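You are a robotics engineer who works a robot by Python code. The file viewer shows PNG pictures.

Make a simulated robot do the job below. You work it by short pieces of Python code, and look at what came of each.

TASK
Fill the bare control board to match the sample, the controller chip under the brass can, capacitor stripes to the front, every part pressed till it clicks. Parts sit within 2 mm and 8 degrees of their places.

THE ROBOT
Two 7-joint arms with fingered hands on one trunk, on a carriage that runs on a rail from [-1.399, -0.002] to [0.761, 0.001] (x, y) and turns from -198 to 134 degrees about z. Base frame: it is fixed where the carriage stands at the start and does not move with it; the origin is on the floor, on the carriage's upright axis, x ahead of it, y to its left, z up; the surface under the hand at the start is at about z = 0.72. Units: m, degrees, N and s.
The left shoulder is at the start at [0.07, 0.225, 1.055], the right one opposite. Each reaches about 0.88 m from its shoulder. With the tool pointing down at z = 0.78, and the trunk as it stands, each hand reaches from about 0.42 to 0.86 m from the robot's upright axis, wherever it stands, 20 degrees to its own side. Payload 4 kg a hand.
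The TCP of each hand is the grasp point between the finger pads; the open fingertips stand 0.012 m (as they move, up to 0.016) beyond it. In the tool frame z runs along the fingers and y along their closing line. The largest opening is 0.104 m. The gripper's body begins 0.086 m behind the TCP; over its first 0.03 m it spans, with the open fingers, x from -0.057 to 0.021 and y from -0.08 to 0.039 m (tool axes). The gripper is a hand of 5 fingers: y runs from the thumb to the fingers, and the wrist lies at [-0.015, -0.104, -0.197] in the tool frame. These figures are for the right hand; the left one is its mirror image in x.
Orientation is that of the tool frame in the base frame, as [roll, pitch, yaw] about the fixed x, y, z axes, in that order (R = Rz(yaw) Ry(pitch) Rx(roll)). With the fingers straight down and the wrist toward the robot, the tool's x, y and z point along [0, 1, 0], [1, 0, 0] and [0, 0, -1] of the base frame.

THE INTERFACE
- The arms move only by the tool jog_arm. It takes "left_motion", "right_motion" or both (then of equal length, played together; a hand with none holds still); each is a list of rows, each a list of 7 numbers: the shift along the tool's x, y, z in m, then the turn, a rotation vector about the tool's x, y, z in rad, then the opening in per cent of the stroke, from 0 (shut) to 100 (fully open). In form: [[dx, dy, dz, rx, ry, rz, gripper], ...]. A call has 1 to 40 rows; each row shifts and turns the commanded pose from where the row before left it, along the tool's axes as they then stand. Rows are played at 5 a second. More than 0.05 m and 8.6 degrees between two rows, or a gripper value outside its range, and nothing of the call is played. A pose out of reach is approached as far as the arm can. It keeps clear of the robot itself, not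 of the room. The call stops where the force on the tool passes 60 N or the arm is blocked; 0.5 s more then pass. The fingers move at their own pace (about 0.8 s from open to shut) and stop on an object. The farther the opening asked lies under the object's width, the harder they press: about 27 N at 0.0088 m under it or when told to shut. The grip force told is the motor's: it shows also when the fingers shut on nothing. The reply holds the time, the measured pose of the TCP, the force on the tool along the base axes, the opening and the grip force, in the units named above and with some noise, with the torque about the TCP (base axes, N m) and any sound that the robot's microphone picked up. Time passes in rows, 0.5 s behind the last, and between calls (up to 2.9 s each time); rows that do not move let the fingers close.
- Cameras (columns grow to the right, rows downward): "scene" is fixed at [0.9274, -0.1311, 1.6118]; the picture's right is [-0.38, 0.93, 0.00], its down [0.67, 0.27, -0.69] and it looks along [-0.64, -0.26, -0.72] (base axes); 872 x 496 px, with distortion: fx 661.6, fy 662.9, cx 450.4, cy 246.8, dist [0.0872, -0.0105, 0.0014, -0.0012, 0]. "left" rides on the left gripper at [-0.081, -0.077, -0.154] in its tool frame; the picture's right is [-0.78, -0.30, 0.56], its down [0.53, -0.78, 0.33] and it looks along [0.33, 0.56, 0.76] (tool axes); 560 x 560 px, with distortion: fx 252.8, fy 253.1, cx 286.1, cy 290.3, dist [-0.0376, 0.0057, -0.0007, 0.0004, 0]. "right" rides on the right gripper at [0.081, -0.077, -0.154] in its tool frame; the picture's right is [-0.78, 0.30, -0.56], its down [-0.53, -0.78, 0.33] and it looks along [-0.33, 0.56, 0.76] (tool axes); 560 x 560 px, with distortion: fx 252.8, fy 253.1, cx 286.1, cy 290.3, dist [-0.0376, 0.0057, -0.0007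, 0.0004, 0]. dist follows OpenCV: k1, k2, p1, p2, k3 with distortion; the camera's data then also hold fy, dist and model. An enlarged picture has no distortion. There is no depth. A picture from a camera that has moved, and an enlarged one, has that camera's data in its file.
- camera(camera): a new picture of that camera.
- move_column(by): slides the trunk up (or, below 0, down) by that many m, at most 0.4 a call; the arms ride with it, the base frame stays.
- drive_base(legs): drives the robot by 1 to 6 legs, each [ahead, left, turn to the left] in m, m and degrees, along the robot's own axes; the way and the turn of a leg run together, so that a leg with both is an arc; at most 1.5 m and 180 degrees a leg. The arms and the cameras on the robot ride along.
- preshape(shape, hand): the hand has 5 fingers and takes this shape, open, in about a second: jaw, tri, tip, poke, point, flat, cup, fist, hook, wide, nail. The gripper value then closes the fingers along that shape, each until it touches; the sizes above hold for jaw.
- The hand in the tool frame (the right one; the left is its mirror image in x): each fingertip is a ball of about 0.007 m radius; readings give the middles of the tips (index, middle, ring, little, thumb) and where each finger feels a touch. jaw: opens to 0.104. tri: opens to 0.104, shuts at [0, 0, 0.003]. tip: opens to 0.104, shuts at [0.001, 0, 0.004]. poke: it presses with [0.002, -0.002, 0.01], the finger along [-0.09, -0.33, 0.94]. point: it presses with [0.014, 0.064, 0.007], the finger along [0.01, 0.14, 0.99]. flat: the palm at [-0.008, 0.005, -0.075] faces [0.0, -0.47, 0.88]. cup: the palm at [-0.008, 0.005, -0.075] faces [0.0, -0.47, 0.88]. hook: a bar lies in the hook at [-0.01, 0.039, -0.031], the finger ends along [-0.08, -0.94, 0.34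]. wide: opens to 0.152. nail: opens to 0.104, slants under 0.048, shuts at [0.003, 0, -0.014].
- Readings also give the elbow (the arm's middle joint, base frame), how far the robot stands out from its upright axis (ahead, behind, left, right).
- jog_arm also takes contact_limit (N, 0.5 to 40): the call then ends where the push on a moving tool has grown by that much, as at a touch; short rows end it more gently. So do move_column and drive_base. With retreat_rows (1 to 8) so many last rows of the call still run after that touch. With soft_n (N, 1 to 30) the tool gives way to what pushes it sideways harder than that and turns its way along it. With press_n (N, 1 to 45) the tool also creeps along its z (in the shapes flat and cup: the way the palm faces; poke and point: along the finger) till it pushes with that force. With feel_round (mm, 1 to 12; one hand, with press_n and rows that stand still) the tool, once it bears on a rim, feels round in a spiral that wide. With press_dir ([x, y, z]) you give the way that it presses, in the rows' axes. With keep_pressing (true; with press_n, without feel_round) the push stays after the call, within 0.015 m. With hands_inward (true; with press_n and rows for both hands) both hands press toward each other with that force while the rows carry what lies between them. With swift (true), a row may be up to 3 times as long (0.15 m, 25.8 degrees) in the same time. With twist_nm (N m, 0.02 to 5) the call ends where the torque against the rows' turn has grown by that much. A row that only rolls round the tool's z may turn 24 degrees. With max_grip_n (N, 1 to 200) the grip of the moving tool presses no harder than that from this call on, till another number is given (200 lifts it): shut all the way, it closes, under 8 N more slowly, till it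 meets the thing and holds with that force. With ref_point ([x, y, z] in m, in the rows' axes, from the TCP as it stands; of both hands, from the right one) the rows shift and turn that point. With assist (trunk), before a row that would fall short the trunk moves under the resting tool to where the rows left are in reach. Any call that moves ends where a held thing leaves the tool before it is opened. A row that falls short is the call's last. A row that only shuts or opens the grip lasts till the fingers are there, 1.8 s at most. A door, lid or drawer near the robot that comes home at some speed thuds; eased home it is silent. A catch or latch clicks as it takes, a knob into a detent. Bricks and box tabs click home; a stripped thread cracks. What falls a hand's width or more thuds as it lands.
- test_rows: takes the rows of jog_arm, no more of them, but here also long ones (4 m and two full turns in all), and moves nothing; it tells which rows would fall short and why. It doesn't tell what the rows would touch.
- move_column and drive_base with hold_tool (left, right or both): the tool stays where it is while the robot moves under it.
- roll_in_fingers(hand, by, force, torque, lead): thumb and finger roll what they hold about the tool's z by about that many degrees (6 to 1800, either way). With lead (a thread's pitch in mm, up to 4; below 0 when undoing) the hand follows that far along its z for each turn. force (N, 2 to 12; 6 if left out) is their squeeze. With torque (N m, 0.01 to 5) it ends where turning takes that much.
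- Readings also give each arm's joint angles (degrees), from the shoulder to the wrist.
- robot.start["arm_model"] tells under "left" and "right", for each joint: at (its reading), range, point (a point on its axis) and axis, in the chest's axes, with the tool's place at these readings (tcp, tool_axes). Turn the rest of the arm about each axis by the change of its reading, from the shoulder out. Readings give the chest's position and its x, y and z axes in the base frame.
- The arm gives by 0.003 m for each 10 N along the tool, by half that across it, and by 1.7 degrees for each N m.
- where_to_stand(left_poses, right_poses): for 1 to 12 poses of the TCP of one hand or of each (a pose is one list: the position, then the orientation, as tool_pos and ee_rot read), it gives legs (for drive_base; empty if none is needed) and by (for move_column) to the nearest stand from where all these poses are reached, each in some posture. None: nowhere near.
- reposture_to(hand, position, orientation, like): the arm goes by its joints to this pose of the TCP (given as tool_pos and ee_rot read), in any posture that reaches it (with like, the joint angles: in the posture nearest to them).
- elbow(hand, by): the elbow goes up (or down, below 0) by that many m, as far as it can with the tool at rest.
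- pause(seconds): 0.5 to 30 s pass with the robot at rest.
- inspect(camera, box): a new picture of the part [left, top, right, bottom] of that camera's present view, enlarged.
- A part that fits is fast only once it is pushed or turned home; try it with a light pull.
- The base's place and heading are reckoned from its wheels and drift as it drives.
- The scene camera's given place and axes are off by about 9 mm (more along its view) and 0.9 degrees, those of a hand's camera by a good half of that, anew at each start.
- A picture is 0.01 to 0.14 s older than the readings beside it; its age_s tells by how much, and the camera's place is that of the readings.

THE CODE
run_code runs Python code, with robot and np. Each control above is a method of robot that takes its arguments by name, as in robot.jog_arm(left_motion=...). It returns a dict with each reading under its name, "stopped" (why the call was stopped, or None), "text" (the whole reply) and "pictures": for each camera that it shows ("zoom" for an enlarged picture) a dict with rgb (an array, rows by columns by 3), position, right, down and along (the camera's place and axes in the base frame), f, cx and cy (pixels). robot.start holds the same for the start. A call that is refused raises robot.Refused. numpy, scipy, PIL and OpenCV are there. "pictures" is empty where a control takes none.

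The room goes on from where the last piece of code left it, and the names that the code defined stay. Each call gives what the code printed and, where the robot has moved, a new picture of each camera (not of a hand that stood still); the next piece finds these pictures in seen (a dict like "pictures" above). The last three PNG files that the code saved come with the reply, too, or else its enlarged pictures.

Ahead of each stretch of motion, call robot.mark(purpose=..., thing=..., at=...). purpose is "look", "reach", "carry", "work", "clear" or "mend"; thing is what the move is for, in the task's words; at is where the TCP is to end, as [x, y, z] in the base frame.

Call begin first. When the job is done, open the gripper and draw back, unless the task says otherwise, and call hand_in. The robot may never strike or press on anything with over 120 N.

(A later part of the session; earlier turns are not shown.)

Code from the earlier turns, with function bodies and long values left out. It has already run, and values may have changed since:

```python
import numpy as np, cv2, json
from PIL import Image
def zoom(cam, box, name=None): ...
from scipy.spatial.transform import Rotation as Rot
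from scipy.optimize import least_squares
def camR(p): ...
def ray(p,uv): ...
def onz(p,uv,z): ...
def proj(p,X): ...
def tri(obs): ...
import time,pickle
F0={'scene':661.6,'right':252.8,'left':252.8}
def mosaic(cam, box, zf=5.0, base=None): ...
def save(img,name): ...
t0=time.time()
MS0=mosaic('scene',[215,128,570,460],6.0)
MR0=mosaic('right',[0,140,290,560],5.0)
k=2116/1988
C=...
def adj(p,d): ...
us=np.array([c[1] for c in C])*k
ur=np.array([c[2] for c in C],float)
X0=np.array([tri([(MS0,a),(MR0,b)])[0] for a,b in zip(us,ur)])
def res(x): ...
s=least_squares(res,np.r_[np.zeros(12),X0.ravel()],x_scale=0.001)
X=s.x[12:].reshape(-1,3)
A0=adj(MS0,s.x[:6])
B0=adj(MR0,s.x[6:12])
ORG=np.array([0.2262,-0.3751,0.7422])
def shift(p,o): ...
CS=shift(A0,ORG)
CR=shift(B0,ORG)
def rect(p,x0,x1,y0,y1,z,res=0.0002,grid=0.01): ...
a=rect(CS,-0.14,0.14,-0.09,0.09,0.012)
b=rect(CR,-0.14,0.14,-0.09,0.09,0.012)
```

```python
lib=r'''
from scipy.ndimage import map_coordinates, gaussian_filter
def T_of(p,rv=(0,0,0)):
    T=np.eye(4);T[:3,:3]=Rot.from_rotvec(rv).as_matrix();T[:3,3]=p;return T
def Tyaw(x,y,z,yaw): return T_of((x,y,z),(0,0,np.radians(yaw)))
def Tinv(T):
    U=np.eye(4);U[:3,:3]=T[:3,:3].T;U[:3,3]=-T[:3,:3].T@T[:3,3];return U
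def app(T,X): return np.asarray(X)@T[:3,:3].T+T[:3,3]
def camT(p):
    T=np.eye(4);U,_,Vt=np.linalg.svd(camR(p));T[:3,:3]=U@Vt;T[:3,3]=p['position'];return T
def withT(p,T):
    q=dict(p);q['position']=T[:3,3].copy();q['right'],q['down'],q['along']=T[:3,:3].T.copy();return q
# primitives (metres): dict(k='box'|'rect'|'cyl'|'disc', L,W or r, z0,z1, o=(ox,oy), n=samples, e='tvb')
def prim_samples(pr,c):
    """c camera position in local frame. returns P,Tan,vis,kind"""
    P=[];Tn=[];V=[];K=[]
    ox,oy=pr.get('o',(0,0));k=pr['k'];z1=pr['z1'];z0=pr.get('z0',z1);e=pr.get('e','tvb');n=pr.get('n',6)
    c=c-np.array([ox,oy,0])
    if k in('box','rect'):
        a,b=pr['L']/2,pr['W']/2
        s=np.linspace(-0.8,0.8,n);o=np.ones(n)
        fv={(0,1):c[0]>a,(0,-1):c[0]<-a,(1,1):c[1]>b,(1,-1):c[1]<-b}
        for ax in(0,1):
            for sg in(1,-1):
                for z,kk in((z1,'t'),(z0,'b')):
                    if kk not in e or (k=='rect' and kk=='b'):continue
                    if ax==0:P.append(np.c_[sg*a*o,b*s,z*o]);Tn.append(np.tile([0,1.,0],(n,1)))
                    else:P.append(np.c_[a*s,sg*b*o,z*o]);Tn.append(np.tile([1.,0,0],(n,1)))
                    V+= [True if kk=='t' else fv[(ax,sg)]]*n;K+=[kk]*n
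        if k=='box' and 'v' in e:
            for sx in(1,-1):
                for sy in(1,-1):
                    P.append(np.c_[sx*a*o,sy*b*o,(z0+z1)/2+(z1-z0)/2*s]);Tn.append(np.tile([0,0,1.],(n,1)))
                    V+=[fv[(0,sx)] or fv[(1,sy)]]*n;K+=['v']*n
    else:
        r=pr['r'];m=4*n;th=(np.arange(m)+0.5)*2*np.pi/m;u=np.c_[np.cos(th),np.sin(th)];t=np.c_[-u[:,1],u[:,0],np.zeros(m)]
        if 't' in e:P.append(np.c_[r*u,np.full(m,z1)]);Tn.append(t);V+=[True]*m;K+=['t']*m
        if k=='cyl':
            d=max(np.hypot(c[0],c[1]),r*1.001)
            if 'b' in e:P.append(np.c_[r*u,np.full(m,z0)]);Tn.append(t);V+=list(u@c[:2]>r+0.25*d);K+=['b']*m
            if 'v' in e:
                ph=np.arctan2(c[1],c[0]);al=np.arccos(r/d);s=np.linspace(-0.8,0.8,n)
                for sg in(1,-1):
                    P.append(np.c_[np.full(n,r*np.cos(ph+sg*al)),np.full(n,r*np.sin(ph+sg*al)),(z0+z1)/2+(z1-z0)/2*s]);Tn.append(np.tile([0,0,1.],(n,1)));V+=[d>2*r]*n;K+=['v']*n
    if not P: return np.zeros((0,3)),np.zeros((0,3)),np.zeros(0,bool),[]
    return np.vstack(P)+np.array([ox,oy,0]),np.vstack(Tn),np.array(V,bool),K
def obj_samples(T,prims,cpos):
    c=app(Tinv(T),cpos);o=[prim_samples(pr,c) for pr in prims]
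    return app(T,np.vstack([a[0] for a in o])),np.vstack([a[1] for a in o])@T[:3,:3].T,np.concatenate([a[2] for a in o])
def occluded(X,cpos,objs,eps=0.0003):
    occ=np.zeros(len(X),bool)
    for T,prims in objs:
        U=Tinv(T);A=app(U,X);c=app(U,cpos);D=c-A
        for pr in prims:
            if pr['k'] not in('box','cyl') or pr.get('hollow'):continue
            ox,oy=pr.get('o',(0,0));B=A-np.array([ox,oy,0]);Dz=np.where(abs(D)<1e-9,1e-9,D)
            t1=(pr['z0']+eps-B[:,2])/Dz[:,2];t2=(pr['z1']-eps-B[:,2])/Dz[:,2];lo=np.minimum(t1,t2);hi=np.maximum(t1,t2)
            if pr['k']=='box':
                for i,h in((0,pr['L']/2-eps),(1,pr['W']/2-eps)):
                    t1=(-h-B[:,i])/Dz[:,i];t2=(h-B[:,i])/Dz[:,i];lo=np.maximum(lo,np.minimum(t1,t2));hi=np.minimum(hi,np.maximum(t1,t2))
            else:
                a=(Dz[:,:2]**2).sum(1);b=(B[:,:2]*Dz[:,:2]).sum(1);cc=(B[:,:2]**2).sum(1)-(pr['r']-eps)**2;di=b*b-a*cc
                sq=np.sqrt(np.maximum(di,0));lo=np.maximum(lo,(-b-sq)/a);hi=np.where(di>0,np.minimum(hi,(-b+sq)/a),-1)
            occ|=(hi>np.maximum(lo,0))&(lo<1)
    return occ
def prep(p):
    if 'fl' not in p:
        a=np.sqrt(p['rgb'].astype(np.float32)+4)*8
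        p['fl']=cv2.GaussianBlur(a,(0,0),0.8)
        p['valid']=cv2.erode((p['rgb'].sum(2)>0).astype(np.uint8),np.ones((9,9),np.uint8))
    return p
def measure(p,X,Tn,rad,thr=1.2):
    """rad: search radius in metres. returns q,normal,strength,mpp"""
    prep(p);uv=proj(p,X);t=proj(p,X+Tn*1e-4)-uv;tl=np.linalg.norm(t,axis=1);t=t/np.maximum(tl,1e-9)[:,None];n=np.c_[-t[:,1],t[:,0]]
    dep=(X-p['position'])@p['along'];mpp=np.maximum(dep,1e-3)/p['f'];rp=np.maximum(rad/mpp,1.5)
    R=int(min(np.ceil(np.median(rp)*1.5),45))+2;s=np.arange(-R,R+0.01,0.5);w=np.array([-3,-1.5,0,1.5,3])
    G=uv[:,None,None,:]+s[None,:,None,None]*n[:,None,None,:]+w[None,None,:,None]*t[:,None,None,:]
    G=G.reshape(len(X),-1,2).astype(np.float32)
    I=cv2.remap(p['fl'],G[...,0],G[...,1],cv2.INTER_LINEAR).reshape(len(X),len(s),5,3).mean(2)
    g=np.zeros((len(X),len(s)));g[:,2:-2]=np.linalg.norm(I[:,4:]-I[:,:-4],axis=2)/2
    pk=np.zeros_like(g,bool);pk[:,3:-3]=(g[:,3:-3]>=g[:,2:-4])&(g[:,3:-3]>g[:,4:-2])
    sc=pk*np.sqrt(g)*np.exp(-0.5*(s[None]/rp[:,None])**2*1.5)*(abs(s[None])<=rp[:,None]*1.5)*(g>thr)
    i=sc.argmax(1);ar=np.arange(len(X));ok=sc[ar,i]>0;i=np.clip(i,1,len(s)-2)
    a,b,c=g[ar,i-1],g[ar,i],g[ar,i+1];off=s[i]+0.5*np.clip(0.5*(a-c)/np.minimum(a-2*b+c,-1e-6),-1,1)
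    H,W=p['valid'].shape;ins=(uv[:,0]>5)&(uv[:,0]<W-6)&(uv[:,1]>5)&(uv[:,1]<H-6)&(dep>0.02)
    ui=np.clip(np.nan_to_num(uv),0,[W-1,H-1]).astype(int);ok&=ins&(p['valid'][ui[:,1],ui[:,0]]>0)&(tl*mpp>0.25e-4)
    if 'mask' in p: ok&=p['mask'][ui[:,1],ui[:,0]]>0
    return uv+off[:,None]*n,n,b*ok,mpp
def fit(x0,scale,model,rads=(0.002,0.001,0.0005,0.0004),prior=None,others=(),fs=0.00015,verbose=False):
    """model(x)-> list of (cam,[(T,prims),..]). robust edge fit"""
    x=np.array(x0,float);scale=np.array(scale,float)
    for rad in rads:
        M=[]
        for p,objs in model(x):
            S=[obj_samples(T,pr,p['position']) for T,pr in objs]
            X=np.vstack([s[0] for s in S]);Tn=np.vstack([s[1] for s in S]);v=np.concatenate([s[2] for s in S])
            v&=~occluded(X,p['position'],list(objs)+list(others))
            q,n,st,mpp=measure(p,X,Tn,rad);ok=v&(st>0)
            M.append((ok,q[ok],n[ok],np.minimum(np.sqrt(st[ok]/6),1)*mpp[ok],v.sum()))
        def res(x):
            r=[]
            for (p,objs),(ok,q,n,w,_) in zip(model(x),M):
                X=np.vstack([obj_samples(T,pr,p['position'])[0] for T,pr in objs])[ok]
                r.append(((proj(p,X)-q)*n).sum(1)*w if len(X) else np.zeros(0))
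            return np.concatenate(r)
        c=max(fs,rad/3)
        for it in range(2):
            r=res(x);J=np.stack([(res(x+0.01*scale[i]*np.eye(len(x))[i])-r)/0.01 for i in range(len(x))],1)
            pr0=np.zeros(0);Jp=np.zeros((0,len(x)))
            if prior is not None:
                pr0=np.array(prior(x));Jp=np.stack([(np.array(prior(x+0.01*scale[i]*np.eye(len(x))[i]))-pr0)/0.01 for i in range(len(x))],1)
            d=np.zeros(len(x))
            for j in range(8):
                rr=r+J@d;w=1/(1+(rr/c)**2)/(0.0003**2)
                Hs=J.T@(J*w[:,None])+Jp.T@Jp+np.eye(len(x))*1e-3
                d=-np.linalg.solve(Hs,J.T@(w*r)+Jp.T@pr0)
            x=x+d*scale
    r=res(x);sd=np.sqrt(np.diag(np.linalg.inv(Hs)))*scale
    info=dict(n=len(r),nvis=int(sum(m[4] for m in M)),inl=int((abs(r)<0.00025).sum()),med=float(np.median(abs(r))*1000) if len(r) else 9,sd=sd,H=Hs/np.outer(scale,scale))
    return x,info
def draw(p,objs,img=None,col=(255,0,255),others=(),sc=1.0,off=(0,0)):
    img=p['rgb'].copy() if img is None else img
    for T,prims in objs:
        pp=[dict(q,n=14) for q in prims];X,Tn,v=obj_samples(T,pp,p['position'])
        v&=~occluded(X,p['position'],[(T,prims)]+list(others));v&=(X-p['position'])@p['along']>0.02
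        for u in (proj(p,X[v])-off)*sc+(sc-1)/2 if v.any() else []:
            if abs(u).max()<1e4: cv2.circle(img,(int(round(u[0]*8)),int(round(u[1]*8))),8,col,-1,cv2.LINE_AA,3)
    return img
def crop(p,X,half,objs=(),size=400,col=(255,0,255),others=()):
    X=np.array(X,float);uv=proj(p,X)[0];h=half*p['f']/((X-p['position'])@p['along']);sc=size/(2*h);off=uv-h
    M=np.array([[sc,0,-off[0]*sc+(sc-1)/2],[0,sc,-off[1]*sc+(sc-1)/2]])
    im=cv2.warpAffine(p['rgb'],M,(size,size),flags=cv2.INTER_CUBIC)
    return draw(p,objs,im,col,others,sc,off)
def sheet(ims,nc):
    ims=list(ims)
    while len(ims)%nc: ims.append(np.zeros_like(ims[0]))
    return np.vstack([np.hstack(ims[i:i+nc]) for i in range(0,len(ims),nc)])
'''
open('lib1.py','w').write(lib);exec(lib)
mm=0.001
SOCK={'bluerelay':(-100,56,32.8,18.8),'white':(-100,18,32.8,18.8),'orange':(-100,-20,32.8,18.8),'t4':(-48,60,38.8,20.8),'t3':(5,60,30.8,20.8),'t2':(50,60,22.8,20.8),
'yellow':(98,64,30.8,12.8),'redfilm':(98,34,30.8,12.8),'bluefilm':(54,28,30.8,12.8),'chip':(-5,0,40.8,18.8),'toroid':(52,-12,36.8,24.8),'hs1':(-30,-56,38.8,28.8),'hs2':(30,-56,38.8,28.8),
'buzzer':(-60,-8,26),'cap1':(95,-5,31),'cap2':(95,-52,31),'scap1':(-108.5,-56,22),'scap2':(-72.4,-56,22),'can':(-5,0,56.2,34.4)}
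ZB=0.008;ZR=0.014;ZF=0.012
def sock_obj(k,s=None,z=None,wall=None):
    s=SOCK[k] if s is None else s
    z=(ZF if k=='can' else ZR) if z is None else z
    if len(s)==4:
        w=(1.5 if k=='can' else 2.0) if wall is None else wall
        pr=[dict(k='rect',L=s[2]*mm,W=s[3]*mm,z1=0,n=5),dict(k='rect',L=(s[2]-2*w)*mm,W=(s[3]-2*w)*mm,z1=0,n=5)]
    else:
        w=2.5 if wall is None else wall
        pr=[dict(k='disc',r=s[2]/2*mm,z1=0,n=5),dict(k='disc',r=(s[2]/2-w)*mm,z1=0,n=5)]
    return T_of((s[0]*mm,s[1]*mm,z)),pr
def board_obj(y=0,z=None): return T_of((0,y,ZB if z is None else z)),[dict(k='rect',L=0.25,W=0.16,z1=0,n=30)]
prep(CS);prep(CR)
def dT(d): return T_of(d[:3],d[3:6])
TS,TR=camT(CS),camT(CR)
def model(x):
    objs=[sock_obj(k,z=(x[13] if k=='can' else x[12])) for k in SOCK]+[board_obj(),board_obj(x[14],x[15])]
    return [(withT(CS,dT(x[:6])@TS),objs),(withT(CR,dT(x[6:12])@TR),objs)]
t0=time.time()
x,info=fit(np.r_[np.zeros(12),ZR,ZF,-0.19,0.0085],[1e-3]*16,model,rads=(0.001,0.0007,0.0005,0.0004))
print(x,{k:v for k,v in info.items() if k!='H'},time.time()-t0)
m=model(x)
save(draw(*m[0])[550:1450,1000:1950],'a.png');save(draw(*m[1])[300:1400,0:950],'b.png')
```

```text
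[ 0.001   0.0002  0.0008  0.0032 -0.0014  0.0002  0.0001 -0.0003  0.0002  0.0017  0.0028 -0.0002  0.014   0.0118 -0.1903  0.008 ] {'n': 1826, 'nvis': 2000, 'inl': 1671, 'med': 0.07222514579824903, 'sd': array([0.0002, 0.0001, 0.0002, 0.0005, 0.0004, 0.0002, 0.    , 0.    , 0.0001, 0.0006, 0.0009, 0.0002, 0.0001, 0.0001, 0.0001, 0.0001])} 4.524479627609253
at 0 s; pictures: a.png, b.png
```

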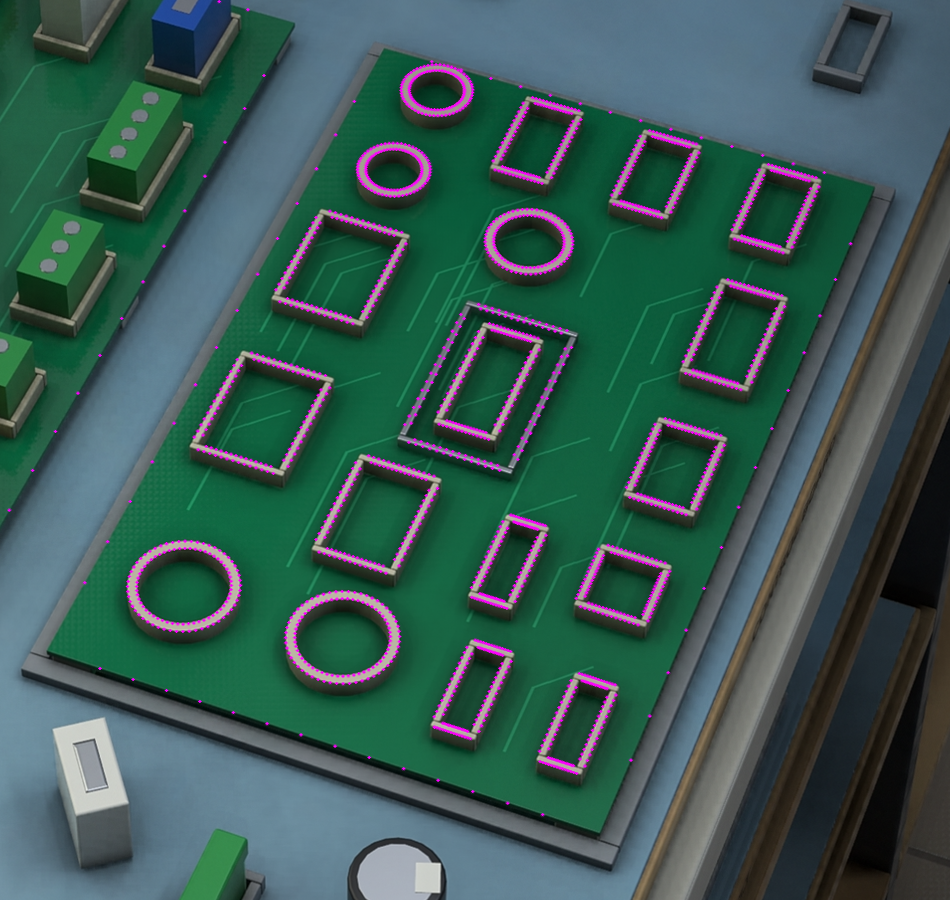

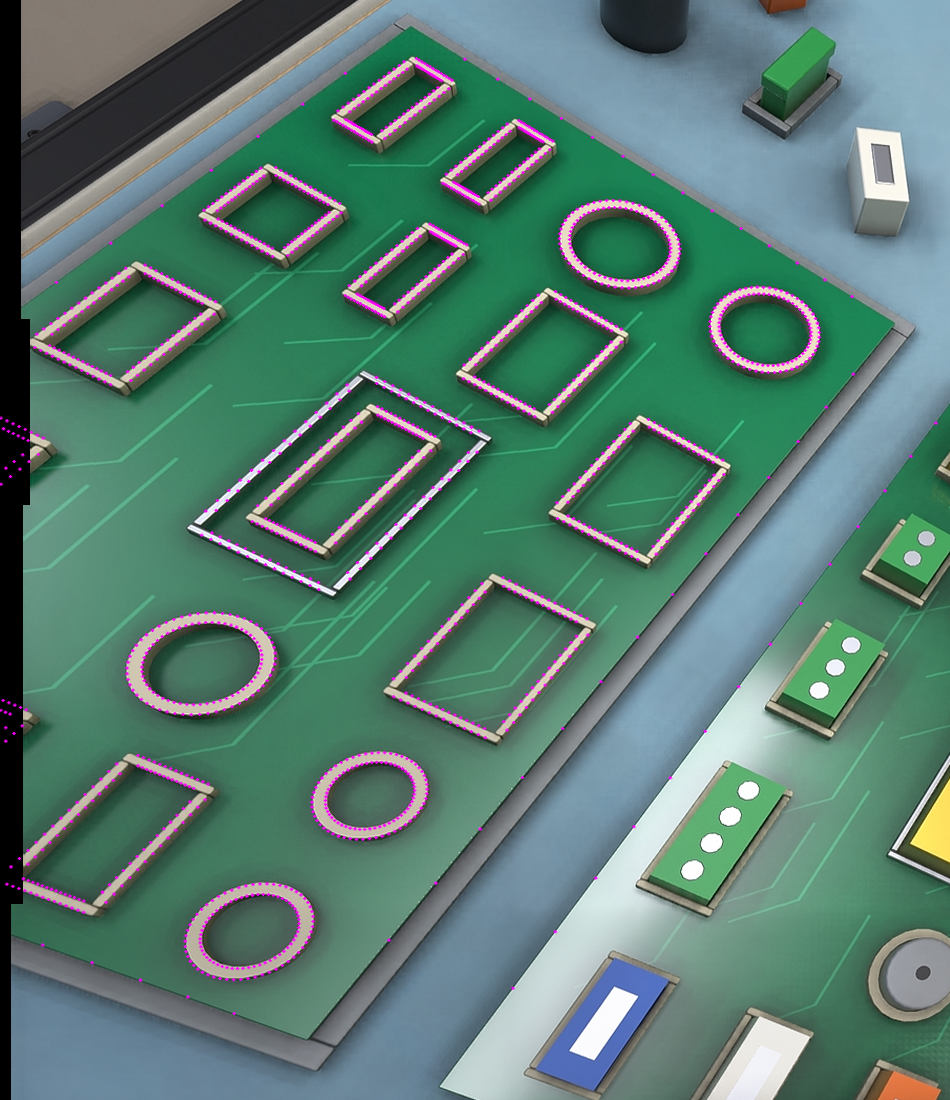

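```python
CS,CR=m[0][0],m[1][0];YS=x[14]
for k in SOCK:
    s=np.array(SOCK[k],float);w0=1.5 if k=='can' else (2 if len(s)==4 else 2.5)
    f=lambda x:[(c,[sock_obj(k,s=x[:-1],wall=x[-1])]) for c in (CS,CR)]
    xx,info=fit(np.r_[s,w0],[1]*(len(s)+1),f,rads=(0.0008,0.0005,0.0004))
    print(k,np.round(xx,2),'inner',np.round(xx[2:-1]-2*xx[-1],2),info['inl'],info['nvis'],round(info['med'],3))
# top views of loose parts at typical top height
a=rect(CS,-0.40,-0.13,-0.38,0.10,0.022,res=0.0004);b=rect(CS,0.13,0.36,-0.32,0.10,0.022,res=0.0004)
save(a,'a.png');save(b,'b.png')
```

```text
bluerelay [-100.08   56.02   32.74   18.72    1.91] inner [28.92 14.9 ] 40 80 0.013
white [-100.08   17.98   32.71   18.71    1.9 ] inner [28.91 14.92] 40 80 0.013
orange [-100.15  -20.     32.66   18.66    1.83] inner [29.01 15.  ] 75 80 0.031
t4 [-48.06  60.04  38.7   20.69   1.89] inner [34.92 16.91] 42 80 0.011
t3 [ 4.98 60.04 30.66 20.64  1.82] inner [27.01 17.  ] 80 80 0.027
t2 [50.02 60.04 22.64 20.61  1.82] inner [18.99 16.97] 80 80 0.015
yellow [98.02 64.   30.66 12.63  1.84] inner [26.98  8.96] 80 80 0.017
redfilm [98.03 33.98 30.65 12.64  1.83] inner [26.98  8.97] 80 80 0.016
bluefilm [54.02 28.01 30.65 12.63  1.83] inner [26.99  8.97] 80 80 0.011
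chip [-5.05  0.   40.68 18.64  1.84] inner [37.01 14.97] 80 80 0.02
toroid [ 52.01 -12.01  36.68  24.65   1.85] inner [32.99 20.96] 80 80 0.009
hs1 [-30.09 -56.05  38.66  28.66   1.82] inner [35.02 25.02] 80 80 0.025
hs2 [ 29.98 -56.06  38.69  28.67   1.84] inner [35.01 25.  ] 80 80 0.018
buzzer [-60.15  -7.94  25.98   2.7 ] inner [20.57] 80 80 0.065
cap1 [95.07 -4.99 30.98  2.74] inner [25.5] 80 80 0.1
cap2 [ 95.07 -52.06  30.98   2.75] inner [25.48] 80 80 0.102
scap1 [-108.24  -56.     21.97    2.69] inner [16.59] 80 80 0.049
scap2 [-72.18 -56.01  21.99   2.71] inner [16.57] 80 80 0.052
can [-5.01 -0.06 56.42 34.43  1.61] inner [53.19 31.21] 75 80 0.044
at 0 s; pictures: a.png, b.png
```

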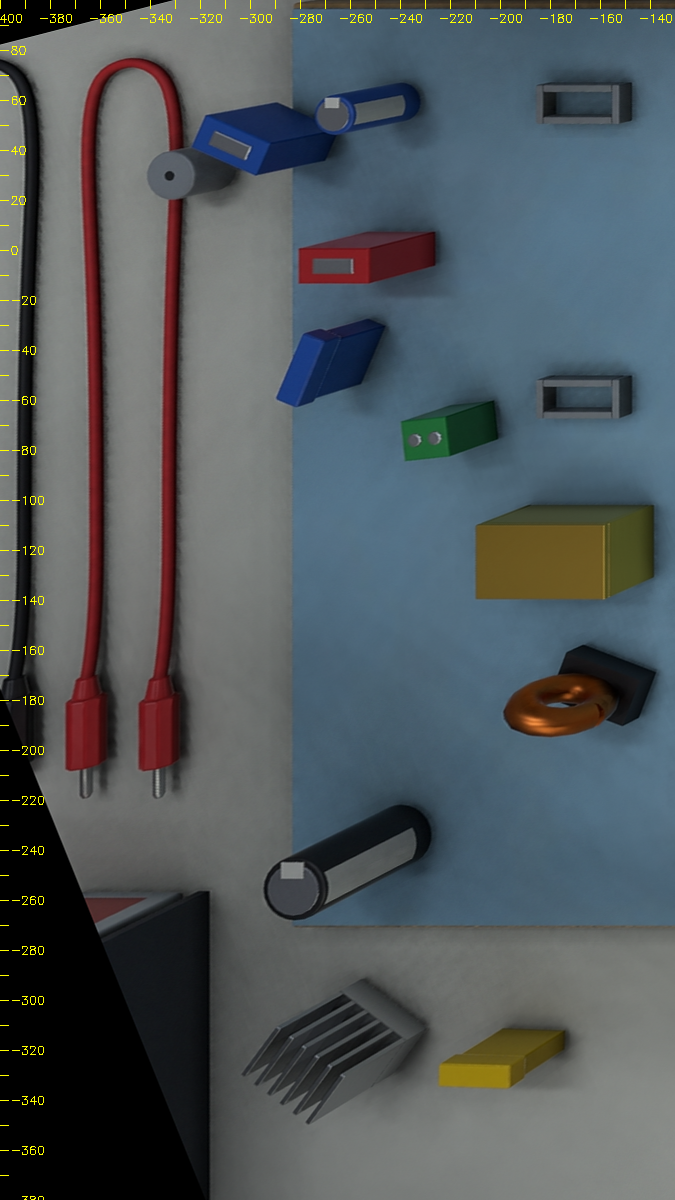

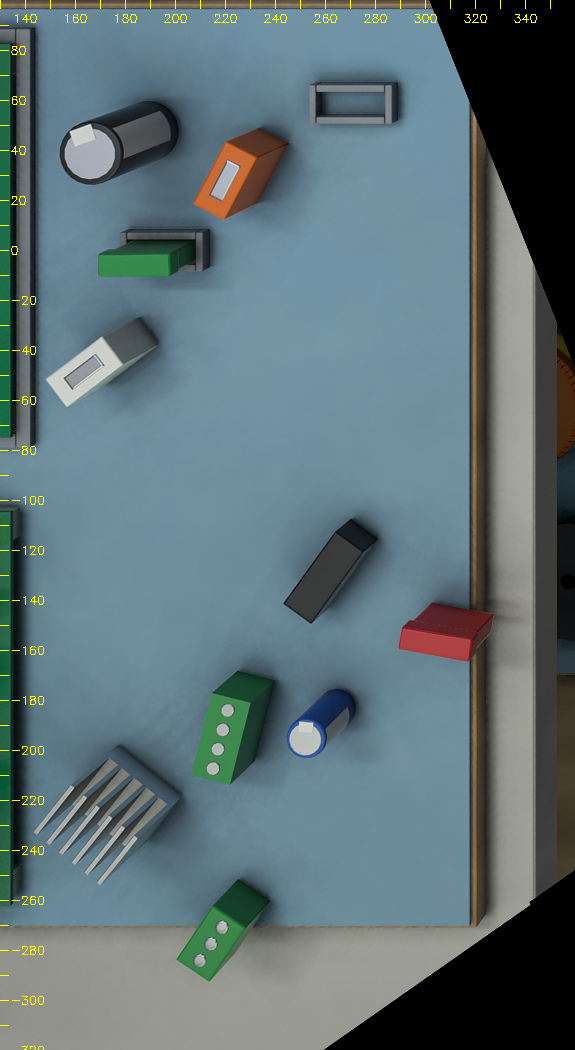

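```python
for k,v in {'scap1':(-108,-56,22),'scap2':(-72,-56,22)}.items(): SOCK[k]=v
def shape(kind,d,e='tvb'):
    d=np.array(d,float)*mm
    if kind=='box': return [dict(k='box',L=d[0],W=d[1],z0=0,z1=d[2],e=e)]
    if kind=='cyl': return [dict(k='cyl',r=d[0]/2,z0=0,z1=d[1],e=e)]
    if kind=='film': return [dict(k='box',L=d[0],W=d[1],z0=0,z1=d[2]-d[5],e=e.replace('t','')),dict(k='box',L=d[3],W=d[4],z0=d[2]-d[5],z1=d[2],e='tv')]
    if kind=='hs':
        pr=[dict(k='box',L=d[0],W=d[1],z0=0,z1=d[3],e=e.replace('t',''))]
        for i in range(6): pr.append(dict(k='box',L=d[4],W=d[1],z0=d[3],z1=d[2],o=((i-2.5)*d[5],0),e='tv',n=4))
        return pr
KIND={'bluerelay':'box','white':'box','orange':'box','t4':'box','t3':'box','t2':'box','yellow':'film','redfilm':'film','bluefilm':'film','chip':'box','toroid':'box','hs1':'hs','hs2':'hs','buzzer':'cyl','cap1':'cyl','cap2':'cyl','scap1':'cyl','scap2':'cyl','can':'box'}
DIM={'bluerelay':[28,14,24],'white':[28,14,24],'orange':[28,14,24],'t4':[34,16,20],'t3':[26,16,20],'t2':[18,16,20],'yellow':[26,8,24,28,9,5],'redfilm':[26,8,24,28,9,5],'bluefilm':[26,8,24,28,9,5],
'chip':[36,14,14],'toroid':[32,20,6],'hs1':[34,24,31,6,1.5,6.4],'hs2':[34,24,31,6,1.5,6.4],'buzzer':[20,16],'cap1':[25,38],'cap2':[25,38],'scap1':[16,25],'scap2':[16,25],'can':[52,30,21]}
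ims=[]
for k in KIND:
    if k in('chip','toroid'):continue
    d0=np.array(DIM[k],float);s=SOCK[k]
    f=lambda x:[(c,[(Tyaw(x[0]*mm,x[1]*mm+YS,ZB,0),shape(KIND[k],x[2:],'tv'))]) for c in (CS,CR)]
    best=None
    for dh in(-2,0,2):
        d=d0.copy();d[1 if KIND[k]=='cyl' else 2]+=dh
        xx,info=fit(np.r_[s[0],s[1],d],[1]*(len(d)+2),f,rads=(0.001,0.0006,0.0004),prior=lambda x:np.r_[(x[:2]-s[:2])/0.3,(x[2:]-d)/2])
        if best is None or info['inl']>best[1]['inl']:best=(xx,info)
    xx,info=best
    print(k,np.round(xx[:2]-s[:2],2),np.round(xx[2:],2),info['inl'],info['nvis'],round(info['med'],3))
    if k in('white','t4','redfilm','hs2','cap1','scap2','can','buzzer'):
        for c,o in f(xx): ims.append(crop(c,o[0][0][:3,3]+[0,0,0.014],0.032,o,size=330))
save(sheet(ims,4),'a.png')
```

```text
bluerelay [-0.17  0.13] [28.03 13.98 26.1 ] 63 66 0.027
white [-0.21  0.01] [28.11 14.15 26.09] 61 78 0.023
orange [-0.2  -0.02] [28.04 14.06 26.01] 63 78 0.028
t4 [-0.13  0.13] [34.1  16.04 20.12] 61 84 0.029
t3 [-0.05  0.14] [26.11 16.   20.2 ] 69 84 0.02
t2 [0.   0.15] [18.1  16.02 20.25] 75 84 0.021
yellow [0.02 0.06] [26.68  8.83 24.78 28.59  9.23  5.  ] 101 120 0.092
redfilm [0.04 0.16] [25.36  9.16 24.95 28.4   9.28  5.  ] 96 120 0.109
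bluefilm [0.02 0.1 ] [24.37  9.16 24.85 28.34  9.02  5.  ] 93 120 0.087
hs1 [-0.11 -0.11] [35.05 23.94 31.97  6.    1.86  6.41] 308 357 0.053
hs2 [-0.03 -0.08] [35.43 23.96 32.05  6.    1.94  6.4 ] 286 348 0.037
buzzer [0.04 0.06] [19.5  15.94] 47 72 0.105
cap1 [0.07 0.04] [24.47 40.07] 55 72 0.138
cap2 [0.02 0.1 ] [24.25 40.15] 55 72 0.085
scap1 [-0.21 -0.04] [15.6  25.83] 42 72 0.124
scap2 [-0.18 -0.01] [16.03 24.98] 46 72 0.098
can [-0.07 -0.05] [51.41 29.7  20.87] 68 84 0.059
at 0 s; pictures: a.png
```

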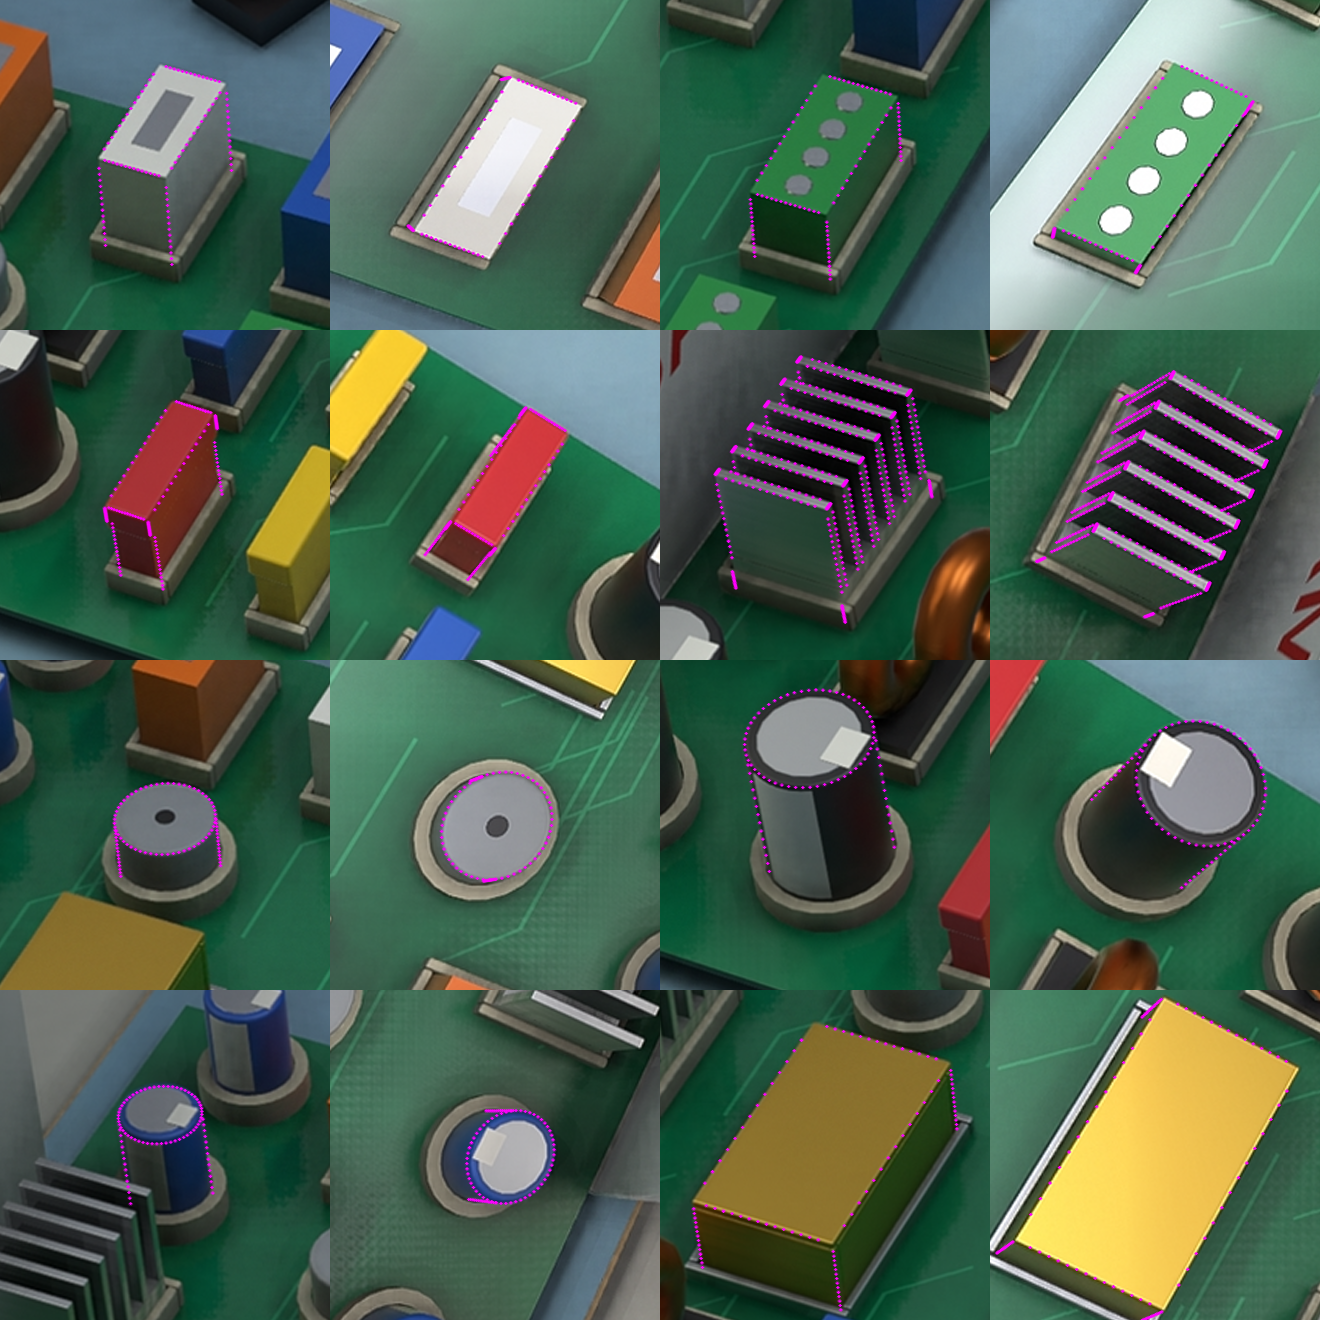

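```python
for k in('bluerelay','white','orange','redrelay'):DIM[k]=[28,14,26];KIND[k]='box'
for k in('yellow','redfilm','bluefilm','greenfilm'):DIM[k]=[26,8,25,28.6,9.2,6];KIND[k]='film'
for k in('hs1','hs2'):DIM[k]=[34,24,32,6,2,6.4]
for k in('cap1','cap2'):DIM[k]=[24.8,40]
for k in('scap1','scap2'):DIM[k]=[15.8,26]
DIM['buzzer']=[19.8,16];DIM['can']=[52,30,21]
def H_(k): return DIM[k][1 if KIND[k]=='cyl' else 2]*mm
fa=lambda u,v:(-400+0.4*u,100-0.4*v);fb=lambda u,v:(130+0.4*u,100-0.4*v)
# top centres in the rectified views and yaw. hs1/scap1/cap2: far end ; hs2/scap2/cap1: near end
G={'scap1':(fa(333,115),0),'bluerelay':(fa(231,145),-22),'buzzer':(fa(169,175),0),'redrelay':(fa(334,266),0),'bluefilm':(fa(302,368),63),'t2':(fa(426,439),5),'can':(fa(541,561),0),'toroid':(fa(598,690),-22),
'cap2':(fa(295,888),0),'hs1':(fa(294,1076),-37),'yellow':(fa(475,1075),0),
'cap1':(fb(91,153),0),'orange':(fb(225,179),62),'greenfilm':(fb(134,265),0),'white':(fb(84,371),35),'chip':(fb(322,578),53),'redfilm':(fb(436,647),-10),'t4':(fb(219,738),77),'scap2':(fb(306,739),0),'hs2':(fb(85,835),-38),'t3':(fb(210,944),56)}
LP={}
ims=[]
for k,(xy,yaw) in G.items():
    X=onz(CS,proj(CS,[xy[0]*mm,xy[1]*mm,0.022]),H_(k))[0]
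    d0=np.array(DIM[k],float);free=k in('chip','toroid')
    def f(x): return [(c,[(Tyaw(x[0]*mm,x[1]*mm,x[2]*mm,x[3]),shape(KIND[k],x[4:] if free else d0))]) for c in (CS,CR)]
    x0=np.r_[X[0]/mm,X[1]/mm,0,yaw,d0 if free else []]
    best=None
    for dx in ((0,),(-2,0,2))[free]:
        xx,info=fit(x0+np.r_[dx,np.zeros(len(x0)-1)],[1]*len(x0),f,rads=(0.002,0.0012,0.0006,0.0004),prior=lambda x:np.r_[x[2]/0.5,(x[3]-yaw)/20])
        if best is None or info['inl']>best[1]['inl']:best=(xx,info)
    xx,info=best;LP[k]=xx[:4]
    print(k,np.round(xx,2),info['inl'],info['nvis'],round(info['med'],3))
    c,o=f(xx)[0];ims.append(crop(c,o[0][0][:3,3]+[0,0,0.014],0.03,o,size=260))
save(sheet(ims,5),'a.png')
```

```text
scap1 [-261.56   55.19    0.01   -9.58] 33 92 0.141
bluerelay [-303.36   42.92   -0.04  -22.9 ] 43 108 0.09
buzzer [-338.8    28.56   -0.03  -13.52] 30 91 0.155
redrelay [-262.13   -5.01    0.      0.44] 41 108 0.044
bluefilm [-276.6   -46.93   -0.01   65.21] 58 132 0.092
t2 [-232.26  -76.11   -0.02    6.64] 42 108 0.044
can [-185.36 -124.96   -0.15   -0.08] 65 108 0.095
toroid [-176.36 -182.27    0.78  -20.76   31.86   20.02    7.18] 74 108 0.057
cap2 [-263.17 -245.72   -1.17    9.39] 36 91 0.142
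hs1 [-271.73 -323.49   -0.22  -36.93] 148 385 0.111
yellow [-207.15 -328.3     0.04    0.18] 53 143 0.132
cap1 [176.99  42.95   0.13   1.93] 74 92 0.087
orange [221.94  28.88   0.35  61.17] 85 108 0.122
greenfilm [185.04  -5.08  -0.26   1.09] 100 144 0.08
white [166.1  -47.11   0.12  37.18] 91 108 0.088
chip [ 255.2  -134.26    0.95   54.08   35.61   13.97   13.43] 98 108 0.052
redfilm [ 305.37 -156.28   -0.46  -10.42] 101 142 0.147
t4 [ 217.16 -196.3     0.17   75.78] 87 108 0.042
scap2 [ 254.25 -193.25   -0.18    4.91] 58 91 0.133
hs2 [ 170.05 -228.41   -0.14  -38.68] 304 381 0.094
t3 [ 213.16 -278.42    0.1    55.86] 84 108 0.085
at 0 s; pictures: a.png
```

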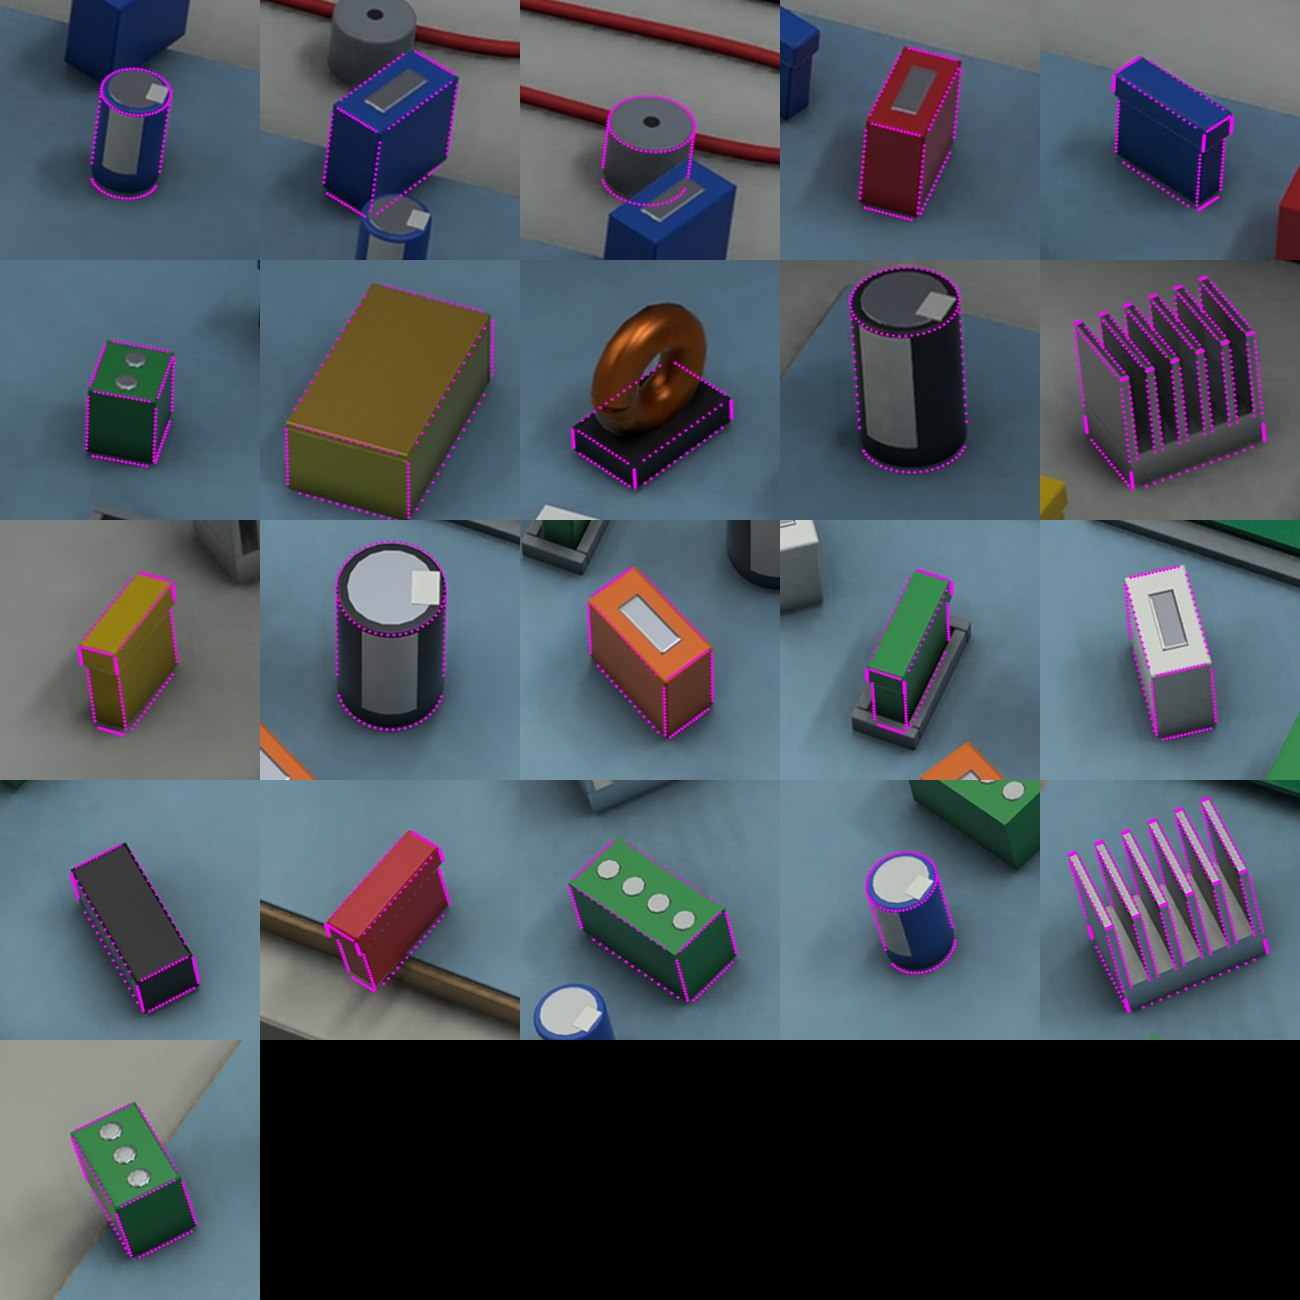

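```python
DIM['chip']=[36,14,14];DIM['toroid']=[32,20,8]
for k in LP: LP[k][2]=0
AM=robot.start['arm_model']
def rotax(a,t):
    K=np.array([[0,-a[2],a[1]],[a[2],0,-a[0]],[-a[1],a[0],0]]);return np.eye(3)+np.sin(t)*K+(1-np.cos(t))*K@K
def fk(side,q,full=False):
    m=AM[side];T=np.eye(4);pts=[];axs=[]
    for i in range(7):
        a=np.array(m['axis'][i]);a=a/np.linalg.norm(a);p=np.array(m['point'][i])
        pts.append(app(T,p));axs.append(T[:3,:3]@a)
        R=rotax(a,np.radians(q[i]-m['at'][i]));E=np.eye(4);E[:3,:3]=R;E[:3,3]=p-R@p;T=T@E
    M=np.eye(4);U,_,Vt=np.linalg.svd(np.array(m['tool_axes']).T);M[:3,:3]=U@Vt;M[:3,3]=m['tcp']
    return (T@M,np.array(pts),np.array(axs)) if full else T@M
print(fk('right',np.zeros(7),True))
def jac(side,q):
    T,P,A=fk(side,q,True);return T,np.vstack([np.cross(A,T[:3,3]-P).T,A.T]),P
def ik(side,Tg,q0,iters=80,k0=0.3):
    rg=np.array(AM[side]['range']);mid=rg.mean(1);half=(rg[:,1]-rg[:,0])/2;q=np.array(q0,float)
    for it in range(iters):
        T,J,P=jac(side,q);e=np.r_[Tg[:3,3]-T[:3,3],0.3*Rot.from_matrix(Tg[:3,:3]@T[:3,:3].T).as_rotvec()];J[3:]*=0.3
        Ji=J.T@np.linalg.inv(J@J.T+1e-4*np.eye(6));g=-((q-mid)/half)**3*k0*(it<iters-8)
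        dq=Ji@e+(np.eye(7)-Ji@J)@g;dq*=min(1,0.3/np.abs(dq).max());q=np.clip(q+np.degrees(dq),rg[:,0],rg[:,1])
    T,J,P=jac(side,q);J[3:]*=0.3
    return q,np.linalg.norm(e),np.min(np.minimum(q-rg[:,0],rg[:,1]-q)),np.linalg.svd(J)[1][-1],P
R_NOM=np.array([[1.,0,0],[0,-1,0],[0,0,-1]])
def toolT(x,y,z,yaw):
    T=Tyaw(x,y,z,yaw);T[:3,:3]=T[:3,:3]@R_NOM;return T
ORDER=['chip','buzzer','t4','t2','t3','can','redfilm','bluefilm','yellow','white','bluerelay','orange','scap1','scap2','hs1','hs2','toroid','cap1','cap2']
YAWC={'cap1':22,'cap2':0,'scap1':0,'scap2':-3,'buzzer':-30}
poses={}
for k in ORDER:
    poses['p_'+k]=toolT(LP[k][0]*mm+ORG[0],LP[k][1]*mm+ORG[1],0.765,YAWC.get(k,LP[k][3]))
for k in ['bluerelay','yellow','scap1','cap2','chip']:
    poses['s_'+k]=toolT(SOCK[k][0]*mm+ORG[0],SOCK[k][1]*mm+ORG[1],0.775,0)
def evalstand(side,x0,hd,zc,verbose=False):
    C=Tinv(Tyaw(x0,0,zc,hd));out=[]
    for k,T in poses.items():
        q,e,mg,sv,P=ik(side,C@T,[20,50,-20,90,0,-30,0],iters=45)
        out.append((e,mg,sv))
        if verbose:print(k,np.round(q),round(e,4),round(mg),round(sv,3),'elbow',np.round(P[3],2),'tcp',np.round((C@T)[:3,3],2))
    o=np.array(out);return (o[:,0]>0.002).sum(),o[:,1].min().round(),o[:,2].min().round(3),o[:,2].mean().round(3)
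t0=time.time()
for hd,xs in ((-90,(0.3,0.4)),(-60,(0.15,0.25,0.35)),(-30,(0.0,0.1,0.2)),(0,(-0.1,0,0.1))):
    for x0 in xs:
        print(hd,x0,[evalstand('right',x0,hd,zc) for zc in(1.15,1.3)],round(time.time()-t0))
```

```text
(array([[ 0.0001,  0.7986, -0.6018,  0.0347],
       [ 1.    , -0.0001,  0.    , -0.2099],
       [-0.    , -0.6018, -0.7986, -0.8804],
       [ 0.    ,  0.    ,  0.    ,  1.    ]]), array([[ 0.07  , -0.155 ,  0.    ],
       [ 0.07  , -0.225 ,  0.    ],
       [ 0.07  , -0.225 , -0.1021],
       [ 0.09  , -0.225 , -0.34  ],
       [ 0.07  , -0.225 , -0.4423],
       [ 0.07  , -0.2249, -0.66  ],
       [ 0.07  , -0.225 , -0.715 ]]), array([[ 0.    , -1.    ,  0.    ],
       [-1.    ,  0.    ,  0.    ],
       [-0.    , -0.0001, -1.    ],
       [-0.0001, -1.    ,  0.    ],
       [-0.    , -0.    , -1.    ],
       [-0.    , -1.    , -0.    ],
       [-0.0001,  0.    , -1.    ]]))
-90 0.3 [(np.int64(2), np.float64(0.0), np.float64(0.063), np.float64(0.117)), (np.int64(4), np.float64(0.0), np.float64(0.002), np.float64(0.098))] 3
-90 0.4 [(np.int64(1), np.float64(0.0), np.float64(0.06), np.float64(0.113)), (np.int64(0), np.float64(9.0), np.float64(0.023), np.float64(0.096))] 6
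-60 0.15 [(np.int64(4), np.float64(0.0), np.float64(0.037), np.float64(0.12)), (np.int64(2), np.float64(0.0), np.float64(0.001), np.float64(0.106))] 8
-60 0.25 [(np.int64(5), np.float64(0.0), np.float64(0.094), np.float64(0.125)), (np.int64(0), np.float64(3.0), np.float64(0.07), np.float64(0.116))] 10
-60 0.35 [(np.int64(3), np.float64(0.0), np.float64(0.1), np.float64(0.125)), (np.int64(1), np.float64(0.0), np.float64(0.065), np.float64(0.11))] 13
-30 0.0 [(np.int64(4), np.float64(0.0), np.float64(0.047), np.float64(0.126)), (np.int64(4), np.float64(0.0), np.float64(0.007), np.float64(0.112))] 15
-30 0.1 [(np.int64(7), np.float64(0.0), np.float64(0.102), np.float64(0.128)), (np.int64(4), np.float64(0.0), np.float64(0.075), np.float64(0.12))] 17
-30 0.2 [(np.int64(7), np.float64(0.0), np.float64(0.059), np.float64(0.12)), (np.int64(3), np.float64(0.0), np.float64(0.063), np.float64(0.119))] 20
0 -0.1 [(np.int64(6), np.float64(0.0), np.float64(0.07), np.float64(0.123)), (np.int64(2), np.float64(0.0), np.float64(0.024), np.float64(0.116))] 23
0 0 [(np.int64(8), np.float64(0.0), np.float64(0.095), np.float64(0.124)), (np.int64(4), np.float64(0.0), np.float64(0.048), np.float64(0.119))] 26
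0 0.1 [(np.int64(10), np.float64(0.0), np.float64(0.065), np.float64(0.122)), (np.int64(6), np.float64(0.0), np.float64(0.06), np.float64(0.113))] 28
at 0 s; pictures: none, as the robot has not moved
```

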